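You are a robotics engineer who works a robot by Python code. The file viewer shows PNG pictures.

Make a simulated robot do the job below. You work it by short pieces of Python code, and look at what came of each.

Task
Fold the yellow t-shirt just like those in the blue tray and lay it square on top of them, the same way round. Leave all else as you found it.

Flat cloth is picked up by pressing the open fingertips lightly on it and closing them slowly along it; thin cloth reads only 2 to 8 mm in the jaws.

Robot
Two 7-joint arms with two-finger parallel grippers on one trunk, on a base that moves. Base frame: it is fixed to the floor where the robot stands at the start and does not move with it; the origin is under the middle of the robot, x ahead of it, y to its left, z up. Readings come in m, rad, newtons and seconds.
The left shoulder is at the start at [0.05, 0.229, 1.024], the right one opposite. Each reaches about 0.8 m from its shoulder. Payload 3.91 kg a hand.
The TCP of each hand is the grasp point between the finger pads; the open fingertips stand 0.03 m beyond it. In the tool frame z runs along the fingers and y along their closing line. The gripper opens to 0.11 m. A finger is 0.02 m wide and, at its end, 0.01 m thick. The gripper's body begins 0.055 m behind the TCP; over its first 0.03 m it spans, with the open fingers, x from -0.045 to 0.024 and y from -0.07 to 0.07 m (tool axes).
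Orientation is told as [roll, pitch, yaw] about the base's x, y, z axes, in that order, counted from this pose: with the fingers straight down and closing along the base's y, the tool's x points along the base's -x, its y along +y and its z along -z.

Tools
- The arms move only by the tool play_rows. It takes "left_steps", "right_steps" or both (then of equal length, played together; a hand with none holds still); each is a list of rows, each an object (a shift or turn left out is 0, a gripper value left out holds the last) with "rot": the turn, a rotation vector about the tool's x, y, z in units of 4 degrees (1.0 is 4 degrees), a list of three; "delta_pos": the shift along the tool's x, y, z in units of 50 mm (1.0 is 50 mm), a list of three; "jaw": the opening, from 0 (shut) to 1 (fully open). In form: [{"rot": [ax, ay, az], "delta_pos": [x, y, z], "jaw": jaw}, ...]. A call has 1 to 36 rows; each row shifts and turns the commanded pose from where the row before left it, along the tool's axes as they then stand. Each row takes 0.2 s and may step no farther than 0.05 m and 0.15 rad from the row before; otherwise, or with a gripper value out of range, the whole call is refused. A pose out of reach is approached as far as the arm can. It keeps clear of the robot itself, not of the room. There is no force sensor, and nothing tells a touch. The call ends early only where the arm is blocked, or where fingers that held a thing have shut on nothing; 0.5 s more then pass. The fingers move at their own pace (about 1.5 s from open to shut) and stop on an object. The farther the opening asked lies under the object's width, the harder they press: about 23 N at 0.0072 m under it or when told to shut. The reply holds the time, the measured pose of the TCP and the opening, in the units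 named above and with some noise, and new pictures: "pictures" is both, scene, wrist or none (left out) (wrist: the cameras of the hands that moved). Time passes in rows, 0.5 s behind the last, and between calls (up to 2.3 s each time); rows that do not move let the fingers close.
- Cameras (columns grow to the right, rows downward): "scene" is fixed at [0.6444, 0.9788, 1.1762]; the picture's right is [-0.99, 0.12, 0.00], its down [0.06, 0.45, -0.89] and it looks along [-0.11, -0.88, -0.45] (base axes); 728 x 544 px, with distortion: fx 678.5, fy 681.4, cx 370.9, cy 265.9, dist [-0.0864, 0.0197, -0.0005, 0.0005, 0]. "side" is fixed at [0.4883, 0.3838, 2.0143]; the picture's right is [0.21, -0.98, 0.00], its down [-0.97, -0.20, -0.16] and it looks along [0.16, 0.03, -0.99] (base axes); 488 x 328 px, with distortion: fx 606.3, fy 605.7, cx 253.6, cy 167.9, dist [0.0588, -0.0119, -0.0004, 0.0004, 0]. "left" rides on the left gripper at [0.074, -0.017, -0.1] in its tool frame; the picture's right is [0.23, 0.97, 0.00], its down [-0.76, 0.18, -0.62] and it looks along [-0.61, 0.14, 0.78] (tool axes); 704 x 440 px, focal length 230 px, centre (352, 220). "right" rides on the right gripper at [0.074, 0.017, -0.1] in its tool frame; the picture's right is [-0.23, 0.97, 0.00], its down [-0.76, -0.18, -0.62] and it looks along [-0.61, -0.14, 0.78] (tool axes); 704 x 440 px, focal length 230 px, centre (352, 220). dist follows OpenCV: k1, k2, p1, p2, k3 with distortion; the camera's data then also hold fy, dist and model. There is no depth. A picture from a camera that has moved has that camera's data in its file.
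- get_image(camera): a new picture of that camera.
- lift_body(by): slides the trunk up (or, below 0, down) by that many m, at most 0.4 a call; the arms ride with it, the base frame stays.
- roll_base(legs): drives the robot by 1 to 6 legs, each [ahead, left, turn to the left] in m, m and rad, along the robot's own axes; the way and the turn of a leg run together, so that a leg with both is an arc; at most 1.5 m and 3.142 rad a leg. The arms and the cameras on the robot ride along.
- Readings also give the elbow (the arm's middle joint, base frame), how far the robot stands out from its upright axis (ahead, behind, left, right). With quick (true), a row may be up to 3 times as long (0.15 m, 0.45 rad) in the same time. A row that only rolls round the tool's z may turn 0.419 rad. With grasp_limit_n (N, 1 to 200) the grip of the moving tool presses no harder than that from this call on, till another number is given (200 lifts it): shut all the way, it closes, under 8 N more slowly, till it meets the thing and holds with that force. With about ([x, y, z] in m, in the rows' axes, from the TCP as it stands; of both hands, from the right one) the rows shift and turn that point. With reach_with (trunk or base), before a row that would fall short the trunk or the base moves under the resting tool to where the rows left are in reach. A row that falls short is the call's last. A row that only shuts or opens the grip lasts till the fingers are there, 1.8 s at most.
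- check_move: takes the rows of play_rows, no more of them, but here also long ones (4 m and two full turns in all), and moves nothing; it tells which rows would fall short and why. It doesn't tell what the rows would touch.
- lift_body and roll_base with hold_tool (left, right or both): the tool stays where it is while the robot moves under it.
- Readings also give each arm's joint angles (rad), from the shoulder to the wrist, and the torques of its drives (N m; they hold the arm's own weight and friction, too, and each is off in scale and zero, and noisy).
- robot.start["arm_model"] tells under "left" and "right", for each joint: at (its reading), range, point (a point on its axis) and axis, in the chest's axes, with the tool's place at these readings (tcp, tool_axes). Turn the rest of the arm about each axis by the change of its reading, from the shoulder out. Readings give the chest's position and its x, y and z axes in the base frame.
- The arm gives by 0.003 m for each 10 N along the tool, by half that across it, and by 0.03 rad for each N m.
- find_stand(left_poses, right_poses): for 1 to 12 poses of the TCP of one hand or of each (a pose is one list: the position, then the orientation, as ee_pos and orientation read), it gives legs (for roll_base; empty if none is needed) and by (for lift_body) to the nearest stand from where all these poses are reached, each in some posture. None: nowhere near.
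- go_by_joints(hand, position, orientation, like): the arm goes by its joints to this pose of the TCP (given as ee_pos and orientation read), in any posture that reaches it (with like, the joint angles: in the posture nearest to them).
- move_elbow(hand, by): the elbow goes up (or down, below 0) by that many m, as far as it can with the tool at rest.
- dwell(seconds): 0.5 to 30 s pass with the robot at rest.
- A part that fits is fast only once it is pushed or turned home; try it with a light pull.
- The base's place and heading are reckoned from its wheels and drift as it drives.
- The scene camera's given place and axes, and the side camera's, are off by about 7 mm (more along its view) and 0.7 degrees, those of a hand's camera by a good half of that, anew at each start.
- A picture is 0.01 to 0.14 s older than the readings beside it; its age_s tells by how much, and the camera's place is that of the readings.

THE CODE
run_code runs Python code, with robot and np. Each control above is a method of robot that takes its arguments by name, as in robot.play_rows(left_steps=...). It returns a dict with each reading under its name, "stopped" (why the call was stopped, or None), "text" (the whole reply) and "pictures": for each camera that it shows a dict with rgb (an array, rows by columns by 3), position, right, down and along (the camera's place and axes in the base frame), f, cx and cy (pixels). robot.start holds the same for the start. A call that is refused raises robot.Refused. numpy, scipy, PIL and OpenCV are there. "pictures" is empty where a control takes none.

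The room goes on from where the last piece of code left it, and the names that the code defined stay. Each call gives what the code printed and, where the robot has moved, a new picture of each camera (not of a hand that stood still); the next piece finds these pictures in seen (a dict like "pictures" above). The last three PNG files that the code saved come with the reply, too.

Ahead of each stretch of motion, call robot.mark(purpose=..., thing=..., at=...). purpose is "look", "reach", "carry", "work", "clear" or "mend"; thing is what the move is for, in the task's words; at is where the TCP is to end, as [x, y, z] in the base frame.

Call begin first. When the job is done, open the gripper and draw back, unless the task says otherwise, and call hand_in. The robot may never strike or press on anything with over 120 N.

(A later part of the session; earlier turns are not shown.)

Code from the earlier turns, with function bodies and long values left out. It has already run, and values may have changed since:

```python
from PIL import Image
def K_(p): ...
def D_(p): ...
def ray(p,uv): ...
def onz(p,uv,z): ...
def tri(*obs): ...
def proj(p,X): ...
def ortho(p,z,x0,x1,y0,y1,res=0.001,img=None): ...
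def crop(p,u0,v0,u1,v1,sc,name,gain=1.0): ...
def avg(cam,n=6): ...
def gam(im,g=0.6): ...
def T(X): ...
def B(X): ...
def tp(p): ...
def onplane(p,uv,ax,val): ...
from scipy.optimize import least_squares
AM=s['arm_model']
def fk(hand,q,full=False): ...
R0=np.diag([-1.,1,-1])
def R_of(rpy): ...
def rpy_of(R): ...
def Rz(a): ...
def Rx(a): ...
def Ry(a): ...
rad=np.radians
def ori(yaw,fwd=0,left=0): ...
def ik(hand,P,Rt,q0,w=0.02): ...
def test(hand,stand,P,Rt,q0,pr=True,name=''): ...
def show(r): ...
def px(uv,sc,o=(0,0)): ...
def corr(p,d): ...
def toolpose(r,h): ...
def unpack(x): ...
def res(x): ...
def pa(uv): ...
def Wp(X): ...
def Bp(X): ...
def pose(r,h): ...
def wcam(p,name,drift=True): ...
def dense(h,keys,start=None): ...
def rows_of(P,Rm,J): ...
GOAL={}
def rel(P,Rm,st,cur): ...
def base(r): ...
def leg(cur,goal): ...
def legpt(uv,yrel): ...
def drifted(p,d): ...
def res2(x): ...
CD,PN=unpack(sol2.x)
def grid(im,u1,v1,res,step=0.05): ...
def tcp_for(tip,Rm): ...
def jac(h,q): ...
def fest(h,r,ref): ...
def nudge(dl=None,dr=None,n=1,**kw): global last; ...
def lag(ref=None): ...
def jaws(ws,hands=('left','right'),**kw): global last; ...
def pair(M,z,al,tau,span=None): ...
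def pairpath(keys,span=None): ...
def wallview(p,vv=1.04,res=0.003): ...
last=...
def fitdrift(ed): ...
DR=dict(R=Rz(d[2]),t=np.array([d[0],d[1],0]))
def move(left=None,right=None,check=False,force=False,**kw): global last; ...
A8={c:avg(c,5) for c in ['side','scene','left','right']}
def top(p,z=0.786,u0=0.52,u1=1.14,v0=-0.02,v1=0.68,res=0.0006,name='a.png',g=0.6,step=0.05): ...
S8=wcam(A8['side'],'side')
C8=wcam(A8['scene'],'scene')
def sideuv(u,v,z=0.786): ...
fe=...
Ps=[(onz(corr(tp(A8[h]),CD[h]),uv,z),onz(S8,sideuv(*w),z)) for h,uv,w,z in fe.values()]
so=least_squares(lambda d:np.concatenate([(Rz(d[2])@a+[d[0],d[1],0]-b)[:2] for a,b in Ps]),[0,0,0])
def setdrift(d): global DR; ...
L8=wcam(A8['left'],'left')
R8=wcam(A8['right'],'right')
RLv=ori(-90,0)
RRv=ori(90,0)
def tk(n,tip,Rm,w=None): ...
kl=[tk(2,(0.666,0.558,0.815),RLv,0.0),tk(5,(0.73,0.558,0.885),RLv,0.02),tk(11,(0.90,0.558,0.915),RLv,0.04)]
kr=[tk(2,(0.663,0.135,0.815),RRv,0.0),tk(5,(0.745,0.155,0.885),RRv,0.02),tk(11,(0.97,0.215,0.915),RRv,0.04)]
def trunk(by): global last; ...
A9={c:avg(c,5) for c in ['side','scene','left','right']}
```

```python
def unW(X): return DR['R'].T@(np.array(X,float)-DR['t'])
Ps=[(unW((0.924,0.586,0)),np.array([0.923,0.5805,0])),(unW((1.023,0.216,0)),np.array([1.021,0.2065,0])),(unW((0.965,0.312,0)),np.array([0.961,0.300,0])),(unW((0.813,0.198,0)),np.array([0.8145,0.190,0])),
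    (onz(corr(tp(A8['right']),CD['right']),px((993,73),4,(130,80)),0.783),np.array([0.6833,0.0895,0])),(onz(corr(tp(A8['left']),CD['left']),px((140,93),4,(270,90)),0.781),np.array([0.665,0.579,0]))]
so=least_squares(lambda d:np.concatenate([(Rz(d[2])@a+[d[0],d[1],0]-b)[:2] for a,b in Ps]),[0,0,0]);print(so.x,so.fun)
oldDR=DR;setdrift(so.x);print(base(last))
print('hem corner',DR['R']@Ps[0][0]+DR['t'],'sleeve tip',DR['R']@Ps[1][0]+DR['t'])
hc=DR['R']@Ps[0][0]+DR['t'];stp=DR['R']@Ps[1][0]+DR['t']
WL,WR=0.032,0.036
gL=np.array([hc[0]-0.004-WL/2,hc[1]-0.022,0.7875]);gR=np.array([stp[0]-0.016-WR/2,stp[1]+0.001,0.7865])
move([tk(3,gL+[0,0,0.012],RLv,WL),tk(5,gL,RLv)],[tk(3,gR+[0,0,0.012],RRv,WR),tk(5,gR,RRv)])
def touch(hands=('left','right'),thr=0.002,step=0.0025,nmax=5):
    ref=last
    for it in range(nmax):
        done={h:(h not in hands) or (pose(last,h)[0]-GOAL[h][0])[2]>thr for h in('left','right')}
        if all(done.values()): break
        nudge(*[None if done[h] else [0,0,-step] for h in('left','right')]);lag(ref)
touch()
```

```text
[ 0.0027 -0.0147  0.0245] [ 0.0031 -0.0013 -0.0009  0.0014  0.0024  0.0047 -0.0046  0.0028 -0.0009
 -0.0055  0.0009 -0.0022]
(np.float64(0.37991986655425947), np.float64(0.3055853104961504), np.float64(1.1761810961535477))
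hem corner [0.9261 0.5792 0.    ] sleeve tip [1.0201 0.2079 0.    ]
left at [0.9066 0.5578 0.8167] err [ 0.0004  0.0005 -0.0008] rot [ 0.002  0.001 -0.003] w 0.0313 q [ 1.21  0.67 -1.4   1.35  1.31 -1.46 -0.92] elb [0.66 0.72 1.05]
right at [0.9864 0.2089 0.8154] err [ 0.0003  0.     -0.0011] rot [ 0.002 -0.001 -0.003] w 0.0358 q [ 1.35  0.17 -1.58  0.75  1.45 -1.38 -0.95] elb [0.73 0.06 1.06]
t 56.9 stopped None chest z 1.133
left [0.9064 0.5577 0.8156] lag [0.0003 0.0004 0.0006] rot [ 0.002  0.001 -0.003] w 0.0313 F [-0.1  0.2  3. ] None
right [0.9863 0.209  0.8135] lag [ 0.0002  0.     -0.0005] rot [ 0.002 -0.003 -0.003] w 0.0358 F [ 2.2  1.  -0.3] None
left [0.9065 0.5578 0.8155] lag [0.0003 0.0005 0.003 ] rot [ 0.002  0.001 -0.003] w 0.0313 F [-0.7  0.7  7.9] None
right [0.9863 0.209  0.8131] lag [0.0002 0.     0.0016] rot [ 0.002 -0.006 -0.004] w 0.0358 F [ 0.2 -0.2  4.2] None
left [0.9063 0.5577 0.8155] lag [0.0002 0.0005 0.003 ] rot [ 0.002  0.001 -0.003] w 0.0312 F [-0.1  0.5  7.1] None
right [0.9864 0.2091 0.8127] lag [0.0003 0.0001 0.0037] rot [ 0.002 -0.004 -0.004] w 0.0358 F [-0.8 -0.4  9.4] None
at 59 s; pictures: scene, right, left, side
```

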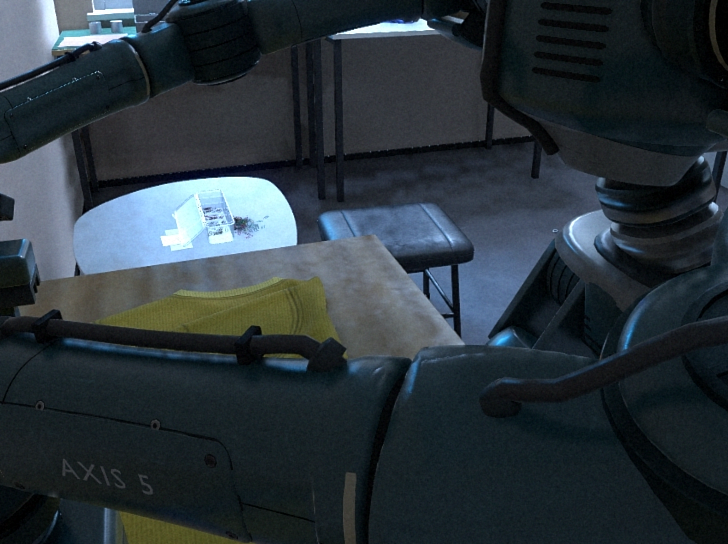

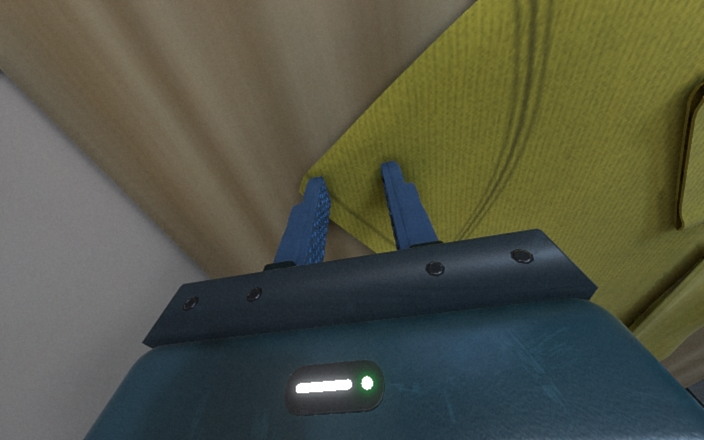

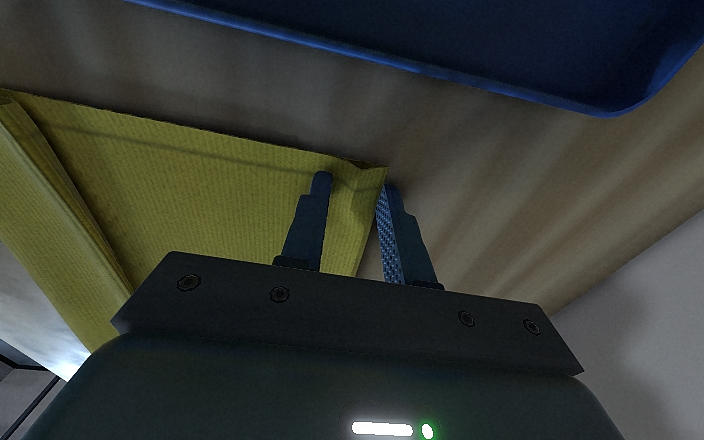

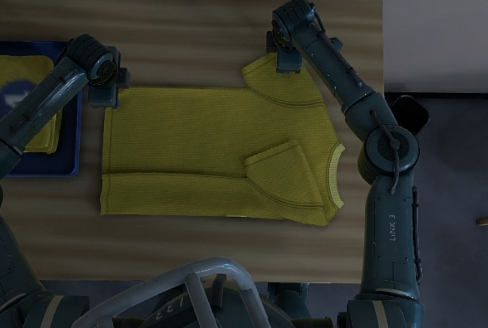

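```python
def closing(h,w0,dirv,dz=0,n=6,wend=0.012):
    p,Rm=GOAL[h];ws=list(np.linspace(w0,wend,n)[1:])+[0.0,0.0,0.0,0.0]
    P=[p]+[p+np.array(dirv)*(w0-max(w,0.006))/2+[0,0,dz] for w in ws]
    return np.array(P),np.array([Rm]*len(P)),np.array([w0]+ws)/0.11
def play_closing(l=None,r=None):
    # the last three rows of a closing only wait for the fingers
    move(*[None if c is None else tuple(x[:-2] for x in c) for c in(l,r)])
robot.mark(purpose='work',thing='yellow t-shirt',at=Bp((0.79,0.557,0.825)).tolist())
play_closing(closing('left',WL,(-1,0,0)),closing('right',WR,(-1,0,0),0.001));lag()
A10={c:avg(c,3) for c in ['left','right']}
Image.fromarray(np.hstack([gam(A10['left']['f32'][110:280,270:440],0.55),gam(A10['right']['f32'][110:280,270:440],0.65)])).resize((340*4,170*4),Image.BICUBIC).save('a.png')
```

```text
left at [0.8946 0.5574 0.8156] err [0.0015 0.0002 0.0031] rot [-0.    -0.004 -0.003] w 0.0037 q [ 1.2   0.7  -1.4   1.41  1.3  -1.45 -0.89] elb [0.65 0.73 1.05]
right at [0.9728 0.2091 0.8128] err [0.0017 0.0002 0.0028] rot [-0.    -0.007 -0.001] w 0.003 q [ 1.34  0.22 -1.58  0.87  1.43 -1.37 -0.88] elb [0.73 0.04 1.06]
t 60.1 stopped None chest z 1.1332
left [0.8946 0.5574 0.8156] lag [0.0015 0.0002 0.0031] rot [-0.    -0.004 -0.003] w 0.0037 F None None
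right [0.9728 0.2091 0.8128] lag [0.0017 0.0002 0.0028] rot [-0.    -0.007 -0.001] w 0.003 F None None
at 60 s; pictures: scene, right, left, side, a.png
```

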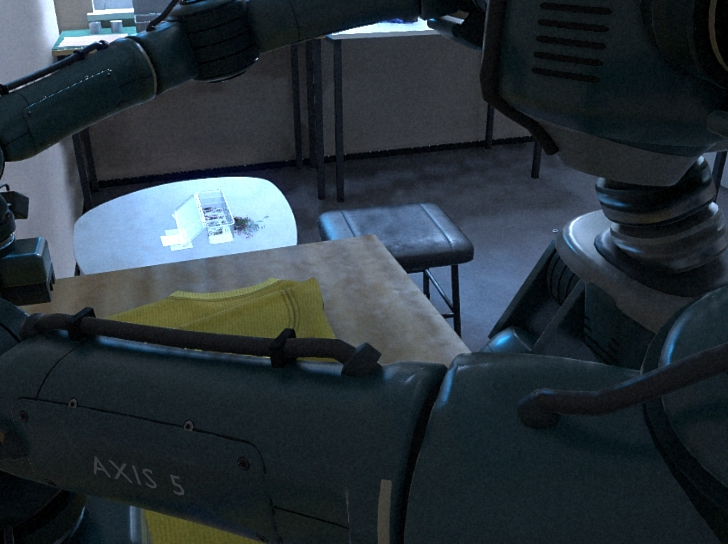

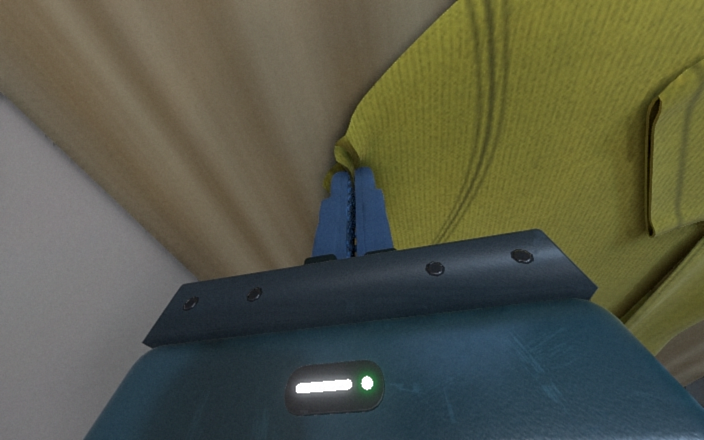

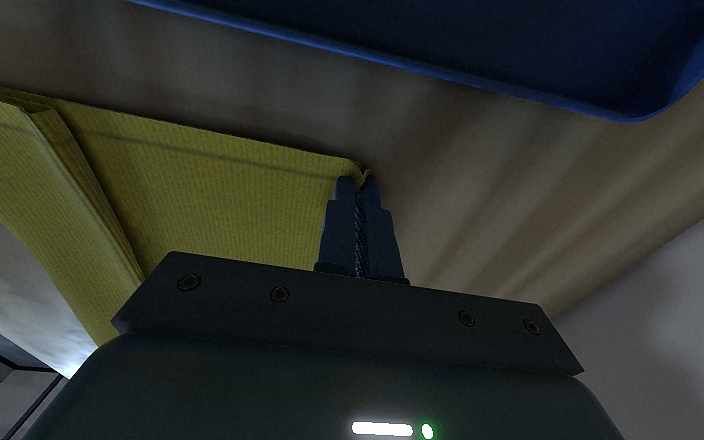

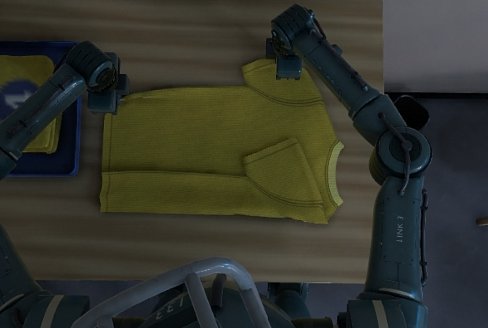

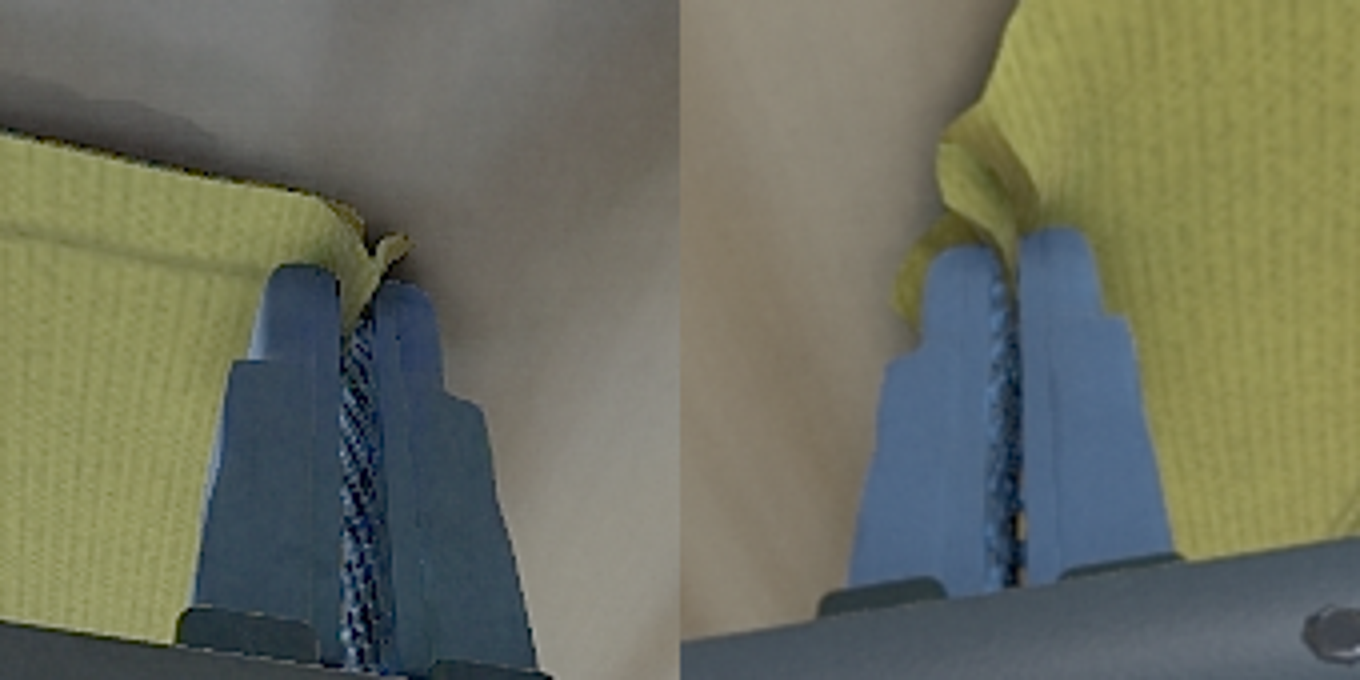

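```python
vl=GOAL['left'][0][1];vr=GOAL['right'][0][1]
ns=[3,6,9,12,15,18];tau=[2,8,17,26,33,38]
al=[(0.889,0.80),(0.873,0.819),(0.851,0.827),(0.831,0.822),(0.818,0.812),(0.811,0.802)]
ar=[(0.962,0.82),(0.92,0.872),(0.86,0.896),(0.797,0.879),(0.754,0.84),(0.733,0.806)]
kl=[tk(n,(a[0],vl,a[1]),ori(-90,t)) for n,a,t in zip(ns,al,tau)]
kr=[tk(n,(a[0],vr,a[1]),ori(90,t)) for n,a,t in zip(ns,ar,tau)]
move(kl,kr)
A11={c:avg(c,4) for c in ['side','scene','left','right']};r11=last
top(wcam(A11['side'],'side'),0.79)
Image.fromarray(np.hstack([gam(A11['left']['f32'][80:280,230:480],0.55),gam(A11['right']['f32'][80:280,230:480],0.65)])).resize((500*3,200*3),Image.BICUBIC).save('b.png')
```

```text
left at [0.793  0.5574 0.8246] err [ 0.0004  0.0001 -0.001 ] rot [-0.    -0.002 -0.002] w 0.0034 q [ 0.92  1.13 -1.48  2.25  0.39 -1.14 -0.22] elb [0.54 0.81 1.05]
right at [0.7147 0.2098 0.8274] err [ 0.0002  0.0008 -0.0022] rot [-0.002  0.    -0.   ] w 0.0025 q [ 1.25  0.59 -1.98  2.39  0.34 -1.65  0.39] elb [ 0.69 -0.07  1.04]
t 64.0 stopped None chest z 1.1334
at 65 s; pictures: scene, right, left, side, a.png, b.png
```

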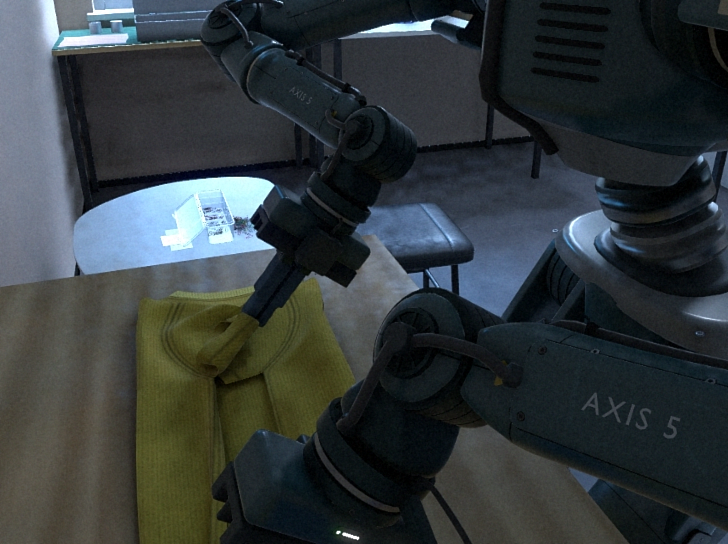

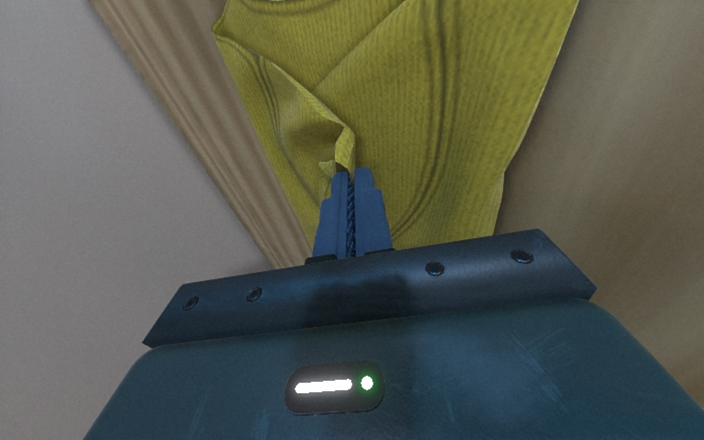

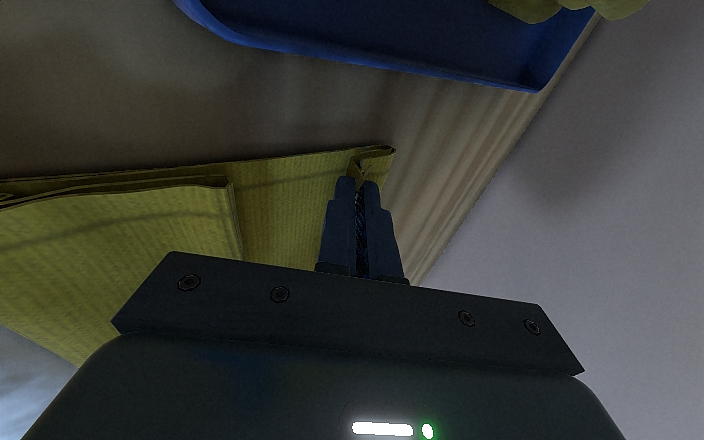

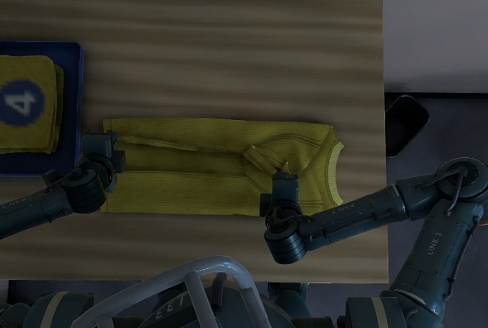

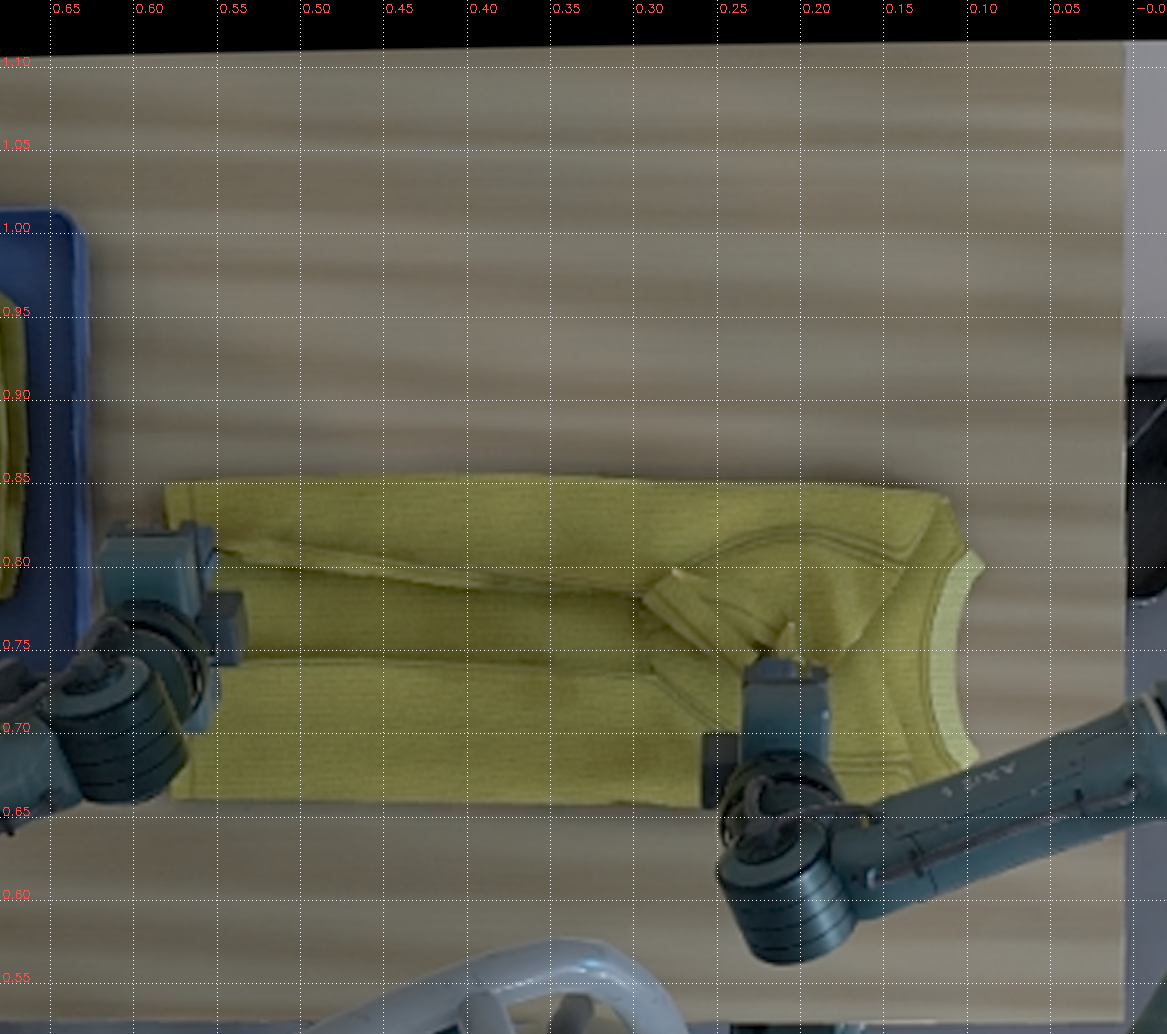

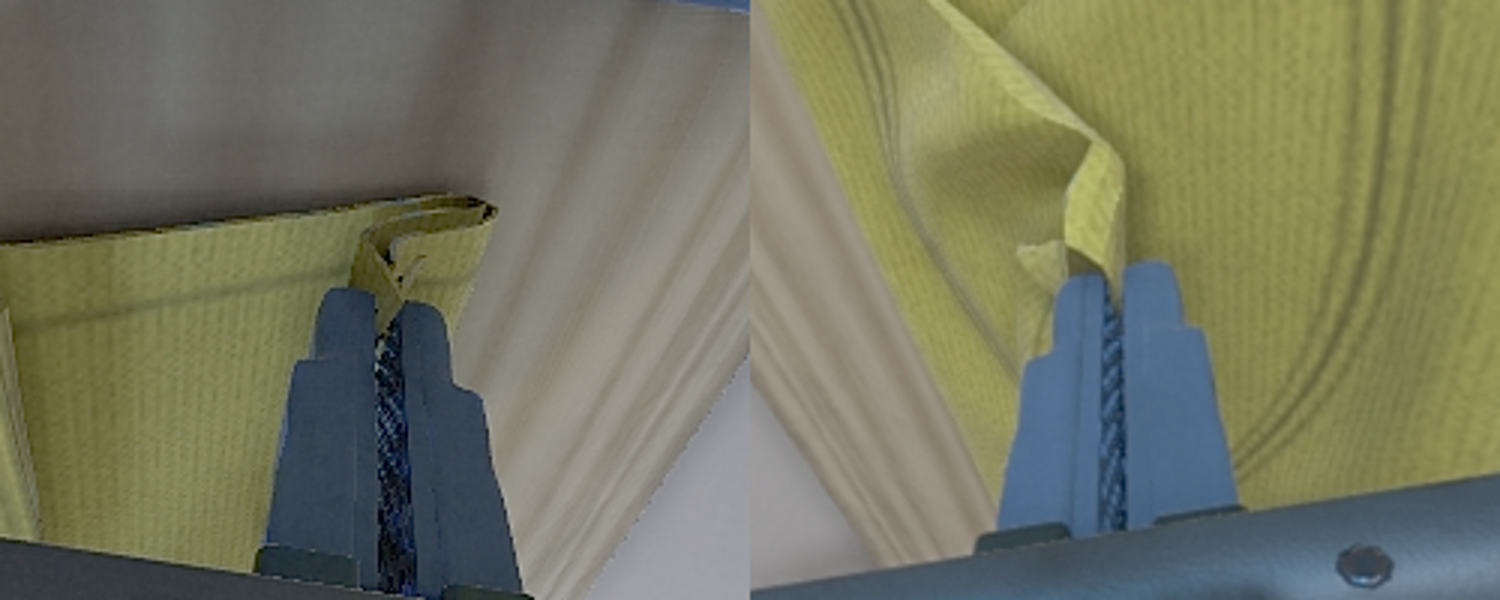

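```python
kl=[tk(2,(0.806,vl,0.802),ori(-90,38),0.0),tk(4,(0.805,vl,0.805),ori(-90,34),0.016),tk(7,(0.785,vl,0.80),ori(-90,18),0.016),tk(10,(0.76,vl,0.798),ori(-90,4),0.016),tk(12,(0.755,vl,0.815),ori(-90,0),0.016),tk(15,(0.755,vl+0.01,0.87),ori(-90,0),0.03)]
kr=[tk(2,(0.729,vr,0.807),ori(90,36),0.0),tk(4,(0.726,vr,0.81),ori(90,31),0.016),tk(7,(0.698,vr,0.805),ori(90,15),0.016),tk(10,(0.668,vr,0.802),ori(90,1),0.016),tk(12,(0.663,vr-0.003,0.82),ori(90,-2),0.016),tk(15,(0.69,vr-0.07,0.87),ori(90,0),0.03)]
def hold_jaw(k):  # keep the jaw shut up to the first key, open in one step
    return k
robot.mark(purpose='clear',thing='yellow t-shirt',at=Bp(kl[-1][1]).tolist())
DL=dense('left',kl,GOAL['left']);DRr=dense('right',kr,GOAL['right'])
for D in(DL,DRr): D[2][3]=0.016/0.11
move(DL,DRr)
A12={c:avg(c,4) for c in ['side','scene','left','right']};r12=last
top(wcam(A12['side'],'side'),0.79,0.58,0.95,0.02,0.66,0.0005)
```

```text
left at [0.755  0.5679 0.899 ] err [ 0.      0.0006 -0.001 ] rot [-0.003  0.    -0.006] w 0.0301 q [ 1.25  1.08 -1.35  2.1   1.41 -1.59 -0.59] elb [0.57 0.81 1.09]
right at [0.6895 0.1398 0.8986] err [-0.0005  0.0008 -0.0014] rot [ 0.    -0.003  0.002] w 0.0297 q [ 1.45  0.95 -1.63  2.37  1.41 -1.51 -0.12] elb [ 0.63 -0.15  1.11]
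t 68.3 stopped None chest z 1.1338
at 68 s; pictures: scene, right, left, side, a.png
```

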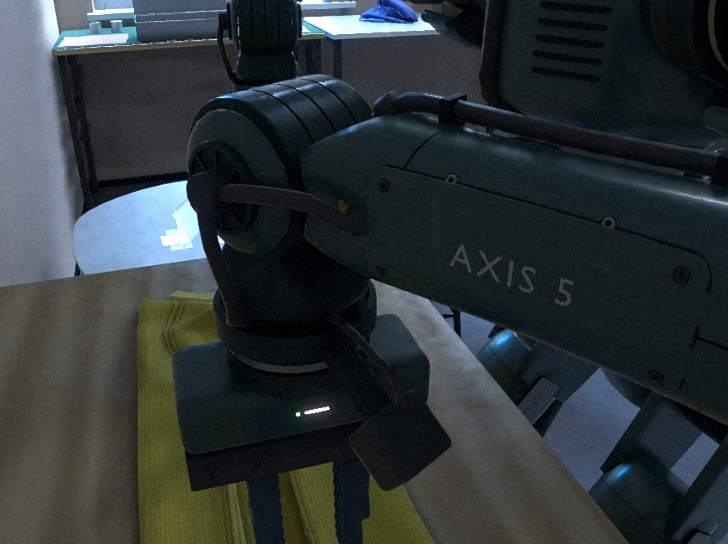

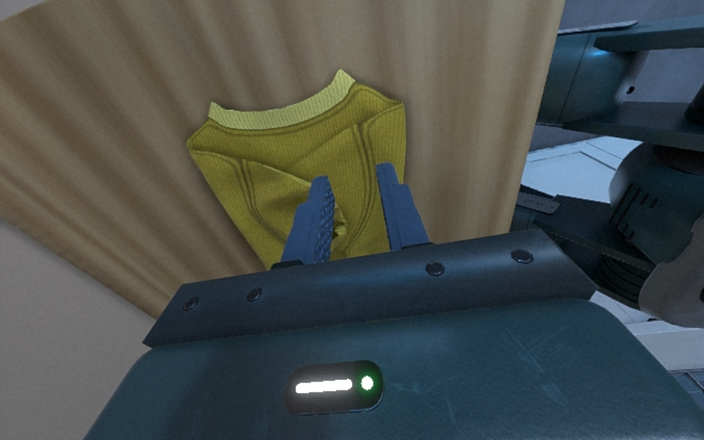

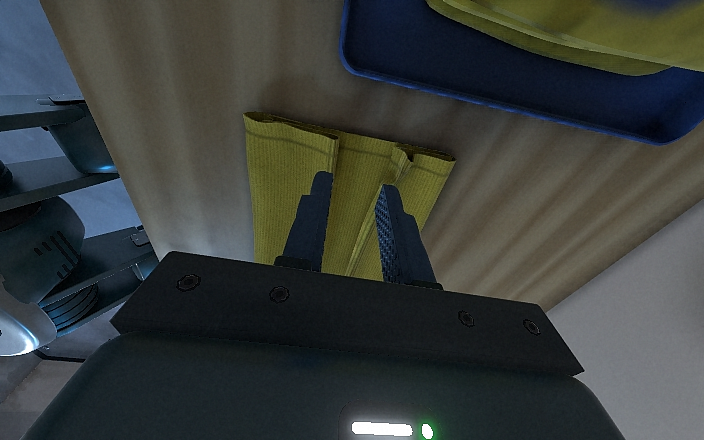

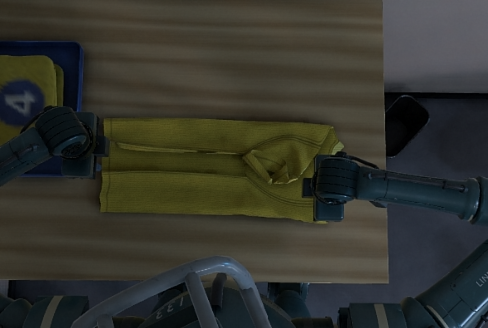

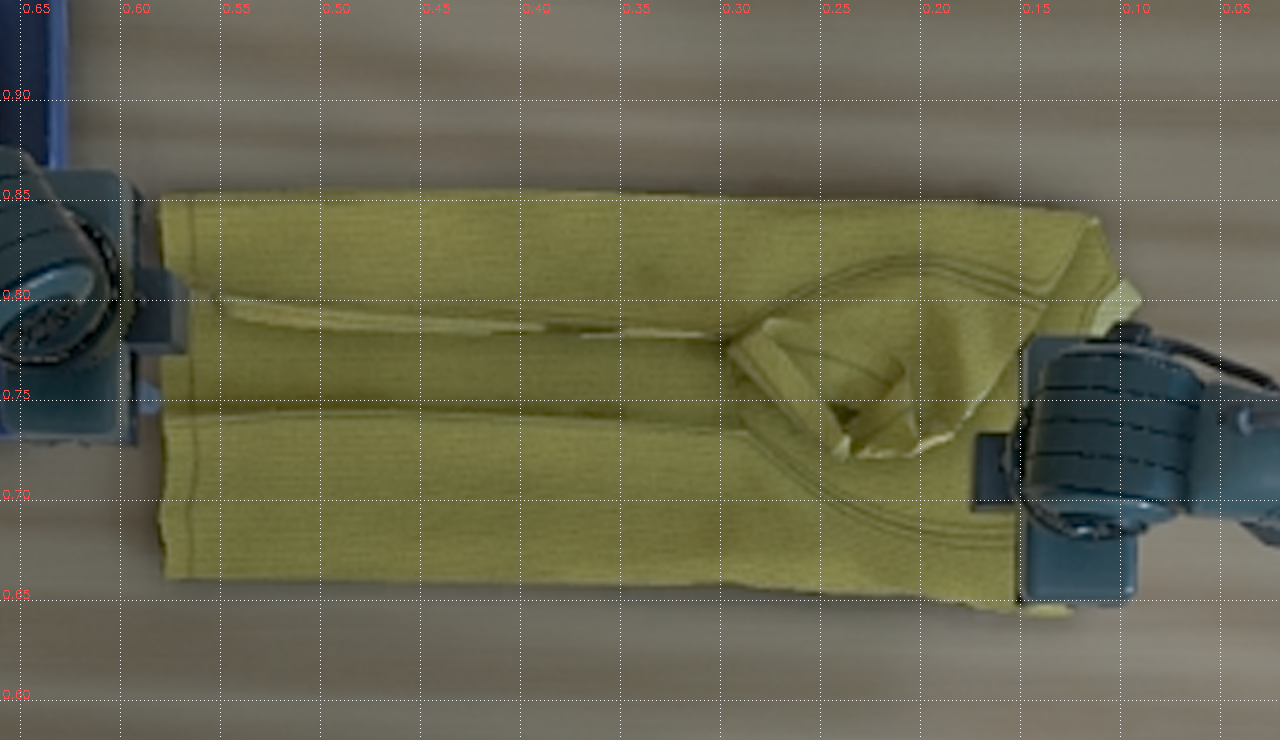

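```python
Image.fromarray(gam(A12['right']['f32'][60:280,170:440],0.65)).resize((270*5,220*5),Image.BICUBIC).save('a.png')
Image.fromarray(gam(A12['left']['f32'][95:285,230:470],0.55)).resize((240*5,190*5),Image.BICUBIC).save('b.png')
Image.fromarray(gam(A12['side']['f32'][115:230,220:350],0.55)).resize((130*8,115*8),Image.BICUBIC).save('c.png')
```

```text
at 68 s; pictures: a.png, b.png, c.png
```

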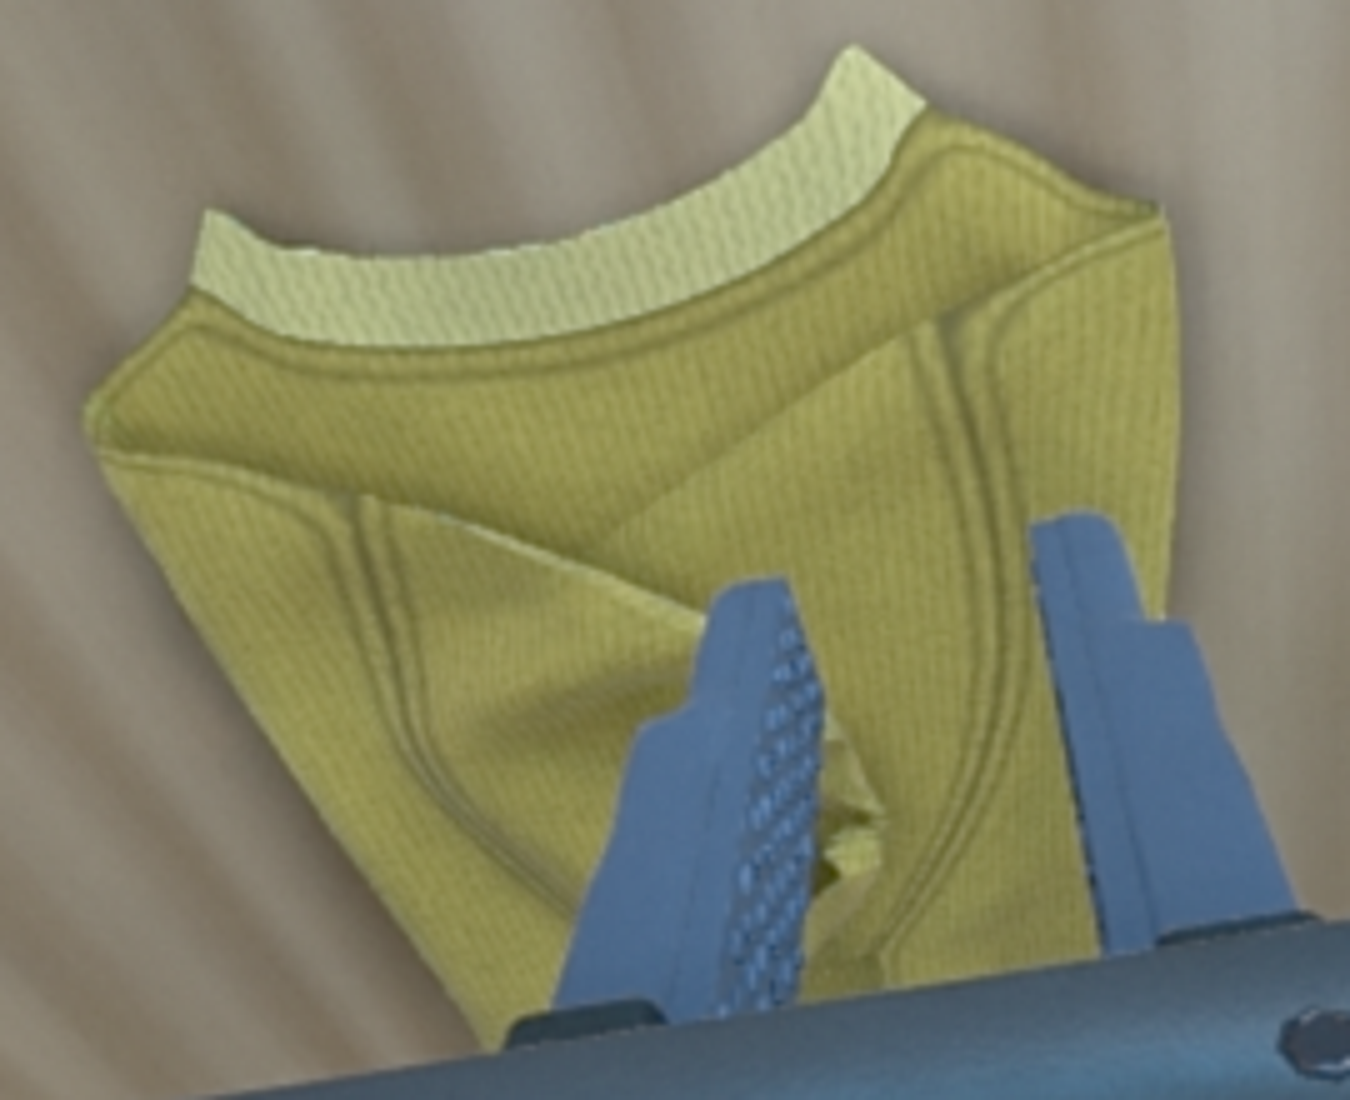

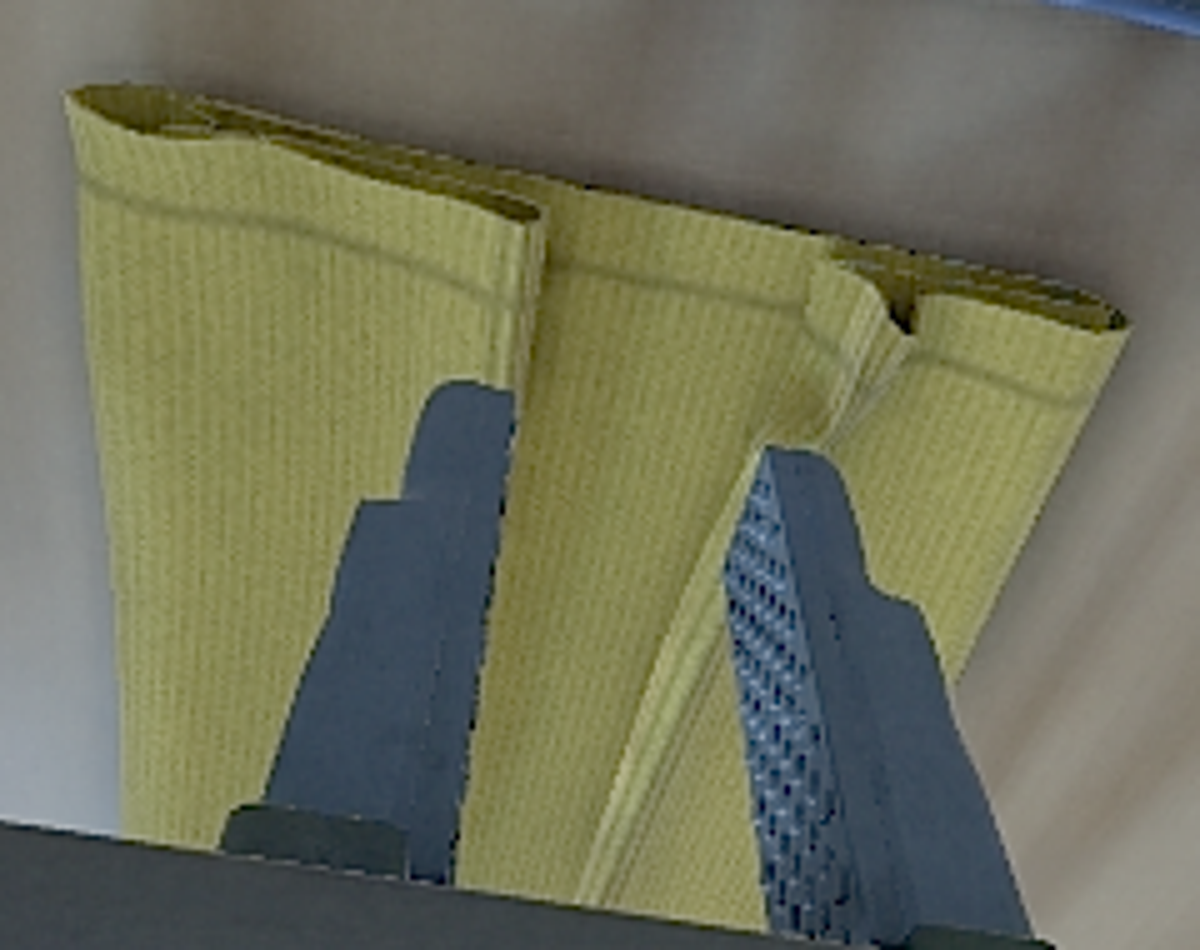

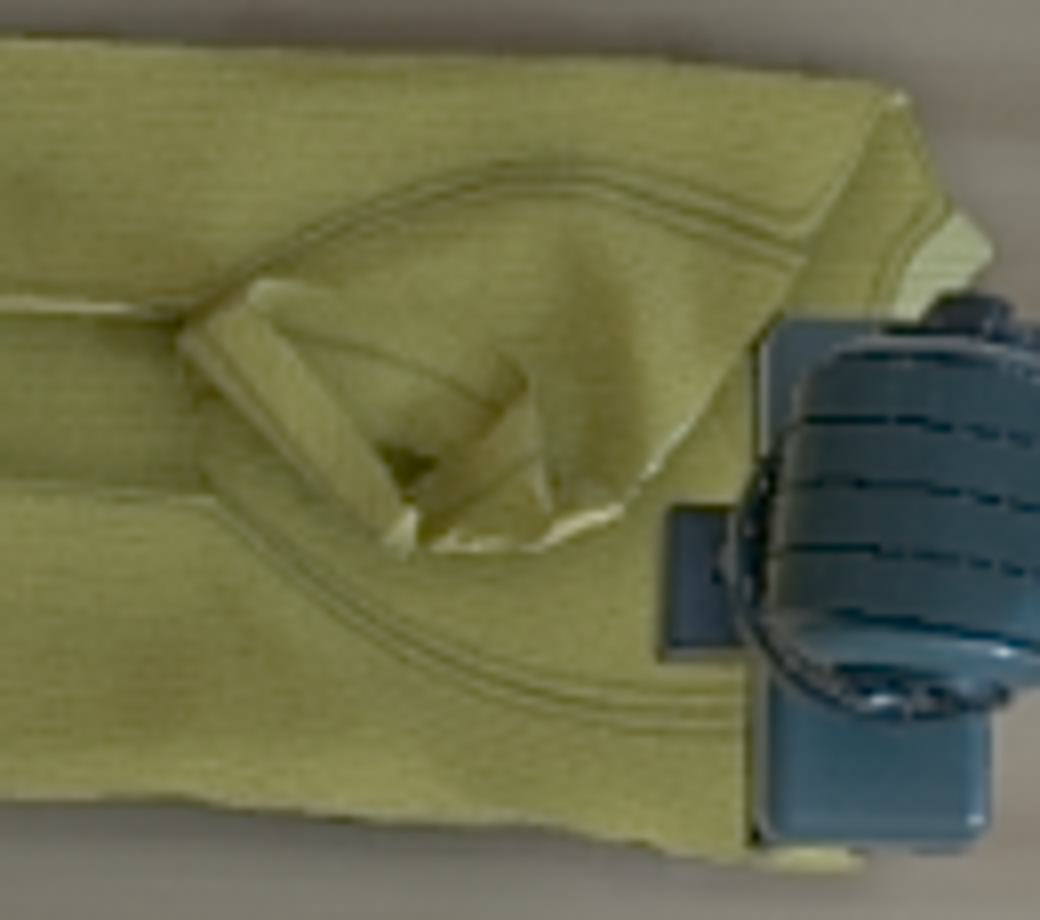

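```python
S12=wcam(A12['side'],'side');L12=wcam(A12['left'],'left');R12=wcam(A12['right'],'right')
print('curl apex',tri((S12,px((405,535),8,(220,115))),(R12,px((868,860),5,(170,60)))))
print('collar tips',onz(R12,px((853,43),5,(170,60)),0.783),onz(R12,px((210,208),5,(170,60)),0.783),'back centre',onz(R12,px((560,243),5,(170,60)),0.783),'corners',onz(R12,px((1160,205),5,(170,60)),0.786),onz(R12,px((87,410),5,(170,60)),0.786))
print('hem',[onz(L12,px(uv,5,(230,95)),0.782) for uv in [(100,85),(600,187),(1080,287)]])
top(L12,0.789,0.63,0.89,0.46,0.62,0.0003,'a.png',step=0.02)
b=base(last);qL=np.array(last['left_joint angles']);qR=np.array(last['right_joint angles'])
def oriF(yaw,lean,tilt): return Rx(rad(tilt))@Ry(-rad(lean))@Rz(rad(yaw))@R0
for i,(v,z,t) in enumerate([(0.56,0.79,0),(0.5,0.9,3),(0.36,0.97,8),(0.2,0.9,14),(0.135,0.805,18)]):
    Rl_=oriF(-180,10,t);Rr_=oriF(0,15,t)
    qL=test('left',(*b,1.10),tcp_for((0.828,v,z),Rl_),Rl_,qL,name=v);qR=test('right',(*b,1.10),tcp_for((0.695,v,z),Rr_),Rr_,qR,name=v)
```

```text
curl apex (array([0.7234, 0.2387, 0.7984]), [0.0008, 0.0008])
collar tips [0.686  0.0853 0.783 ] [0.7982 0.0833 0.783 ] back centre [0.7427 0.1018 0.783 ] corners [0.6416 0.1186 0.786 ] [0.839  0.1081 0.786 ]
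hem [array([0.6651, 0.5776, 0.782 ]), array([0.752 , 0.5795, 0.782 ]), array([0.8452, 0.5812, 0.782 ])]
0.56 left [ 1.29  0.99 -1.53  1.94  1.21 -1.34 -2.18] err 0.000 0.00 elbow [0.6  0.79 1.05]
0.56 right [ 1.14 -0.39 -1.57  1.38  0.89 -1.59  1.74] err 0.023 0.11 elbow [0.69 0.22 0.98]
0.5 left [ 1.53  0.82 -1.47  1.98  1.39 -1.62 -2.01] err 0.000 0.00 elbow [0.65 0.75 1.09]
0.5 right [ 1.39 -0.34 -1.41  1.57  1.12 -1.82  1.84] err 0.000 0.00 elbow [0.71 0.2  1.05]
0.36 left [ 1.73  0.32 -1.49  1.73  1.54 -1.78 -1.78] err 0.000 0.00 elbow [0.72 0.62 1.15]
0.36 right [ 1.5   0.12 -1.24  2.12  1.38 -1.86  1.95] err 0.000 0.00 elbow [0.74 0.07 1.09]
0.2 left [ 1.66 -0.27 -1.64  1.16  1.47 -1.72 -1.77] err 0.000 0.00 elbow [0.72 0.44 1.12]
0.2 right [ 1.3   0.87 -1.26  2.5   1.31 -1.55  1.64] err 0.008 0.04 elbow [ 0.65 -0.14  1.05]
0.135 left [ 1.33 -0.39 -1.57  1.    1.09 -1.68 -1.82] err 0.026 0.12 elbow [0.7  0.4  1.03]
0.135 right [ 1.04  1.27 -1.45  2.5   1.   -1.1   1.36] err 0.004 0.01 elbow [ 0.54 -0.21  1.05]
at 68 s; pictures: a.png
```

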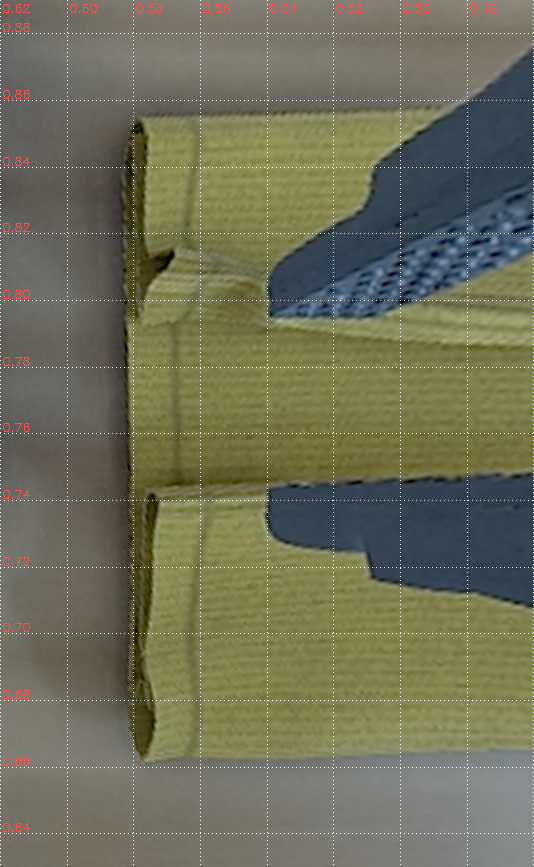

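```python
def marg(hand,q):
    lo,hi=np.array(AM[hand]['range']).T;return float(np.min(np.minimum(q-lo,hi-q)))
def ikw(hand,stand,P,Rt,q0):
    u,v,psi,h=stand;Rr=Rz(rad(psi));o=np.array([u,v,h]);q,e,er=ik(hand,Rr.T@(np.array(P)-o),Rr.T@Rt,np.array(q0))
    pts_=fk(hand,q,True)[2]@Rr.T+o;return q,e+0.1*er,pts_
def segd(a0,a1,b0,b1):
    t=np.linspace(0,1,15)[:,None];A=a0+t*(a1-a0);B_=b0+t*(b1-b0);return np.min(np.linalg.norm(A[:,None]-B_[None],axis=2))
for role in('Lfar','Lnear'):
  for st in [(0.38,0.305,12,1.133),(0.38,0.305,20,1.133),(0.36,0.32,15,1.133)]:
    qL=np.array(last['left_joint angles']);qR=np.array(last['right_joint angles']);out=[]
    for (v,z,t) in [(0.56,0.79,0),(0.55,0.95,0),(0.45,1.02,8),(0.35,0.92,14),(0.30,0.805,18),(0.25,0.805,18)]:
        if role=='Lfar': Rl_=oriF(-180,4,t);Rr_=oriF(0,10,t);ul,ur=0.832,0.70
        else: Rl_=oriF(0,12,t);Rr_=oriF(180,6,t);ul,ur=0.70,0.832
        qL,e1_,PL=ikw('left',st,tcp_for((ul,v,z),Rl_),Rl_,qL);qR,e2_,PR=ikw('right',st,tcp_for((ur,v,z),Rr_),Rr_,qR)
        out.append('%.3f/%.3f m%.2f/%.2f d%.2f'%(e1_,e2_,marg('left',qL),marg('right',qR),segd(PL[3],PL[5],PR[3],PR[5])))
    print(role,st);print('   ',' | '.join(out))
```

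```text
Lfar (0.38, 0.305, 12, 1.133)
    0.000/0.000 m0.64/0.07 d0.10 | 0.000/0.000 m0.37/0.08 d0.11 | 0.000/0.000 m0.22/0.17 d0.13 | 0.000/0.000 m0.32/0.18 d0.14 | 0.000/0.000 m0.10/0.13 d0.14 | 0.013/0.000 m0.01/0.05 d0.14
Lfar (0.38, 0.305, 20, 1.133)
    0.000/0.000 m0.56/0.23 d0.09 | 0.000/0.000 m0.38/0.14 d0.10 | 0.000/0.000 m0.24/0.14 d0.12 | 0.000/0.000 m0.16/0.07 d0.13 | 0.015/0.000 m0.01/0.03 d0.13 | 0.048/0.016 m0.01/0.01 d0.12
Lfar (0.36, 0.32, 15, 1.133)
    0.000/0.000 m0.60/0.19 d0.10 | 0.000/0.000 m0.38/0.17 d0.10 | 0.000/0.000 m0.23/0.17 d0.12 | 0.000/0.000 m0.20/0.15 d0.13 | 0.011/0.000 m0.01/0.12 d0.13 | 0.043/0.000 m0.01/0.05 d0.13
Lnear (0.38, 0.305, 12, 1.133)
    0.000/0.000 m0.27/0.01 d0.15 | 0.000/0.000 m0.17/0.11 d0.15 | 0.000/0.000 m0.05/0.40 d0.15 | 0.000/0.000 m0.17/0.63 d0.15 | 0.000/0.000 m0.21/0.58 d0.15 | 0.000/0.000 m0.06/0.52 d0.15
Lnear (0.38, 0.305, 20, 1.133)
    0.000/0.000 m0.39/0.26 d0.15 | 0.000/0.000 m0.20/0.33 d0.15 | 0.000/0.000 m0.06/0.40 d0.15 | 0.000/0.000 m0.19/0.49 d0.15 | 0.000/0.000 m0.09/0.46 d0.15 | 0.007/0.000 m0.01/0.40 d0.15
Lnear (0.36, 0.32, 15, 1.133)
    0.000/0.000 m0.38/0.15 d0.15 | 0.000/0.000 m0.19/0.24 d0.15 | 0.000/0.000 m0.04/0.41 d0.15 | 0.000/0.000 m0.17/0.62 d0.15 | 0.000/0.000 m0.12/0.59 d0.15 | 0.002/0.000 m0.01/0.54 d0.15
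at 68 s; pictures: none, as the robot has not moved
```

```python
cur=base(last);st3=(cur[0],cur[1],16)
RnearL=oriF(0,12,0);RfarR=oriF(180,6,0)
plh,rlh=rel((0.695,0.555,0.88),RnearL,st3,cur)
kl=[tk(14,plh,rlh,0.042),tk(22,plh,rlh,0.042)]
kr=[tk(6,(0.785,0.205,0.855),ori(135,0),0.022),tk(9,(0.803,0.218,0.815),ori(158,0),0.022),tk(11,(0.80,0.221,0.7965),ori(165,0)),tk(12,(0.79,0.223,0.7955),ori(165,0)),tk(15,(0.745,0.232,0.7958),ori(165,0)),tk(18,(0.695,0.24,0.795),ori(165,0)),tk(19,(0.686,0.242,0.803),ori(165,0)),tk(22,(0.715,0.27,0.87),ori(165,0),0.03)]
robot.mark(purpose='work',thing='yellow t-shirt',at=Bp((0.69,0.24,0.825)).tolist())
move(kl,kr)
A13={c:avg(c,4) for c in ['side','right']};r13=last
top(wcam(A13['side'],'side'),0.79,0.58,0.95,0.02,0.66,0.0005)
Image.fromarray(gam(A13['right']['f32'][0:280,230:704],0.65)).resize((474*3,280*3),Image.BICUBIC).save('b.png')
```

```text
left at [0.7429 0.4682 0.9084] err [ 0.0006  0.0005 -0.0009] rot [-0.001  0.004 -0.002] w 0.0421 q [ 1.17  0.85 -1.29  2.28  1.18 -1.62  1.07] elb [0.62 0.76 1.05]
right at [0.7148 0.2708 0.8983] err [-0.0002  0.0008 -0.0017] rot [-0.002 -0.005 -0.004] w 0.03 q [ 1.48  0.45 -1.64  2.08  1.44 -1.52 -1.21] elb [ 0.72 -0.03  1.11]
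t 73.3 stopped None chest z 1.1347
at 73 s; pictures: scene, right, left, side, a.png, b.png
```

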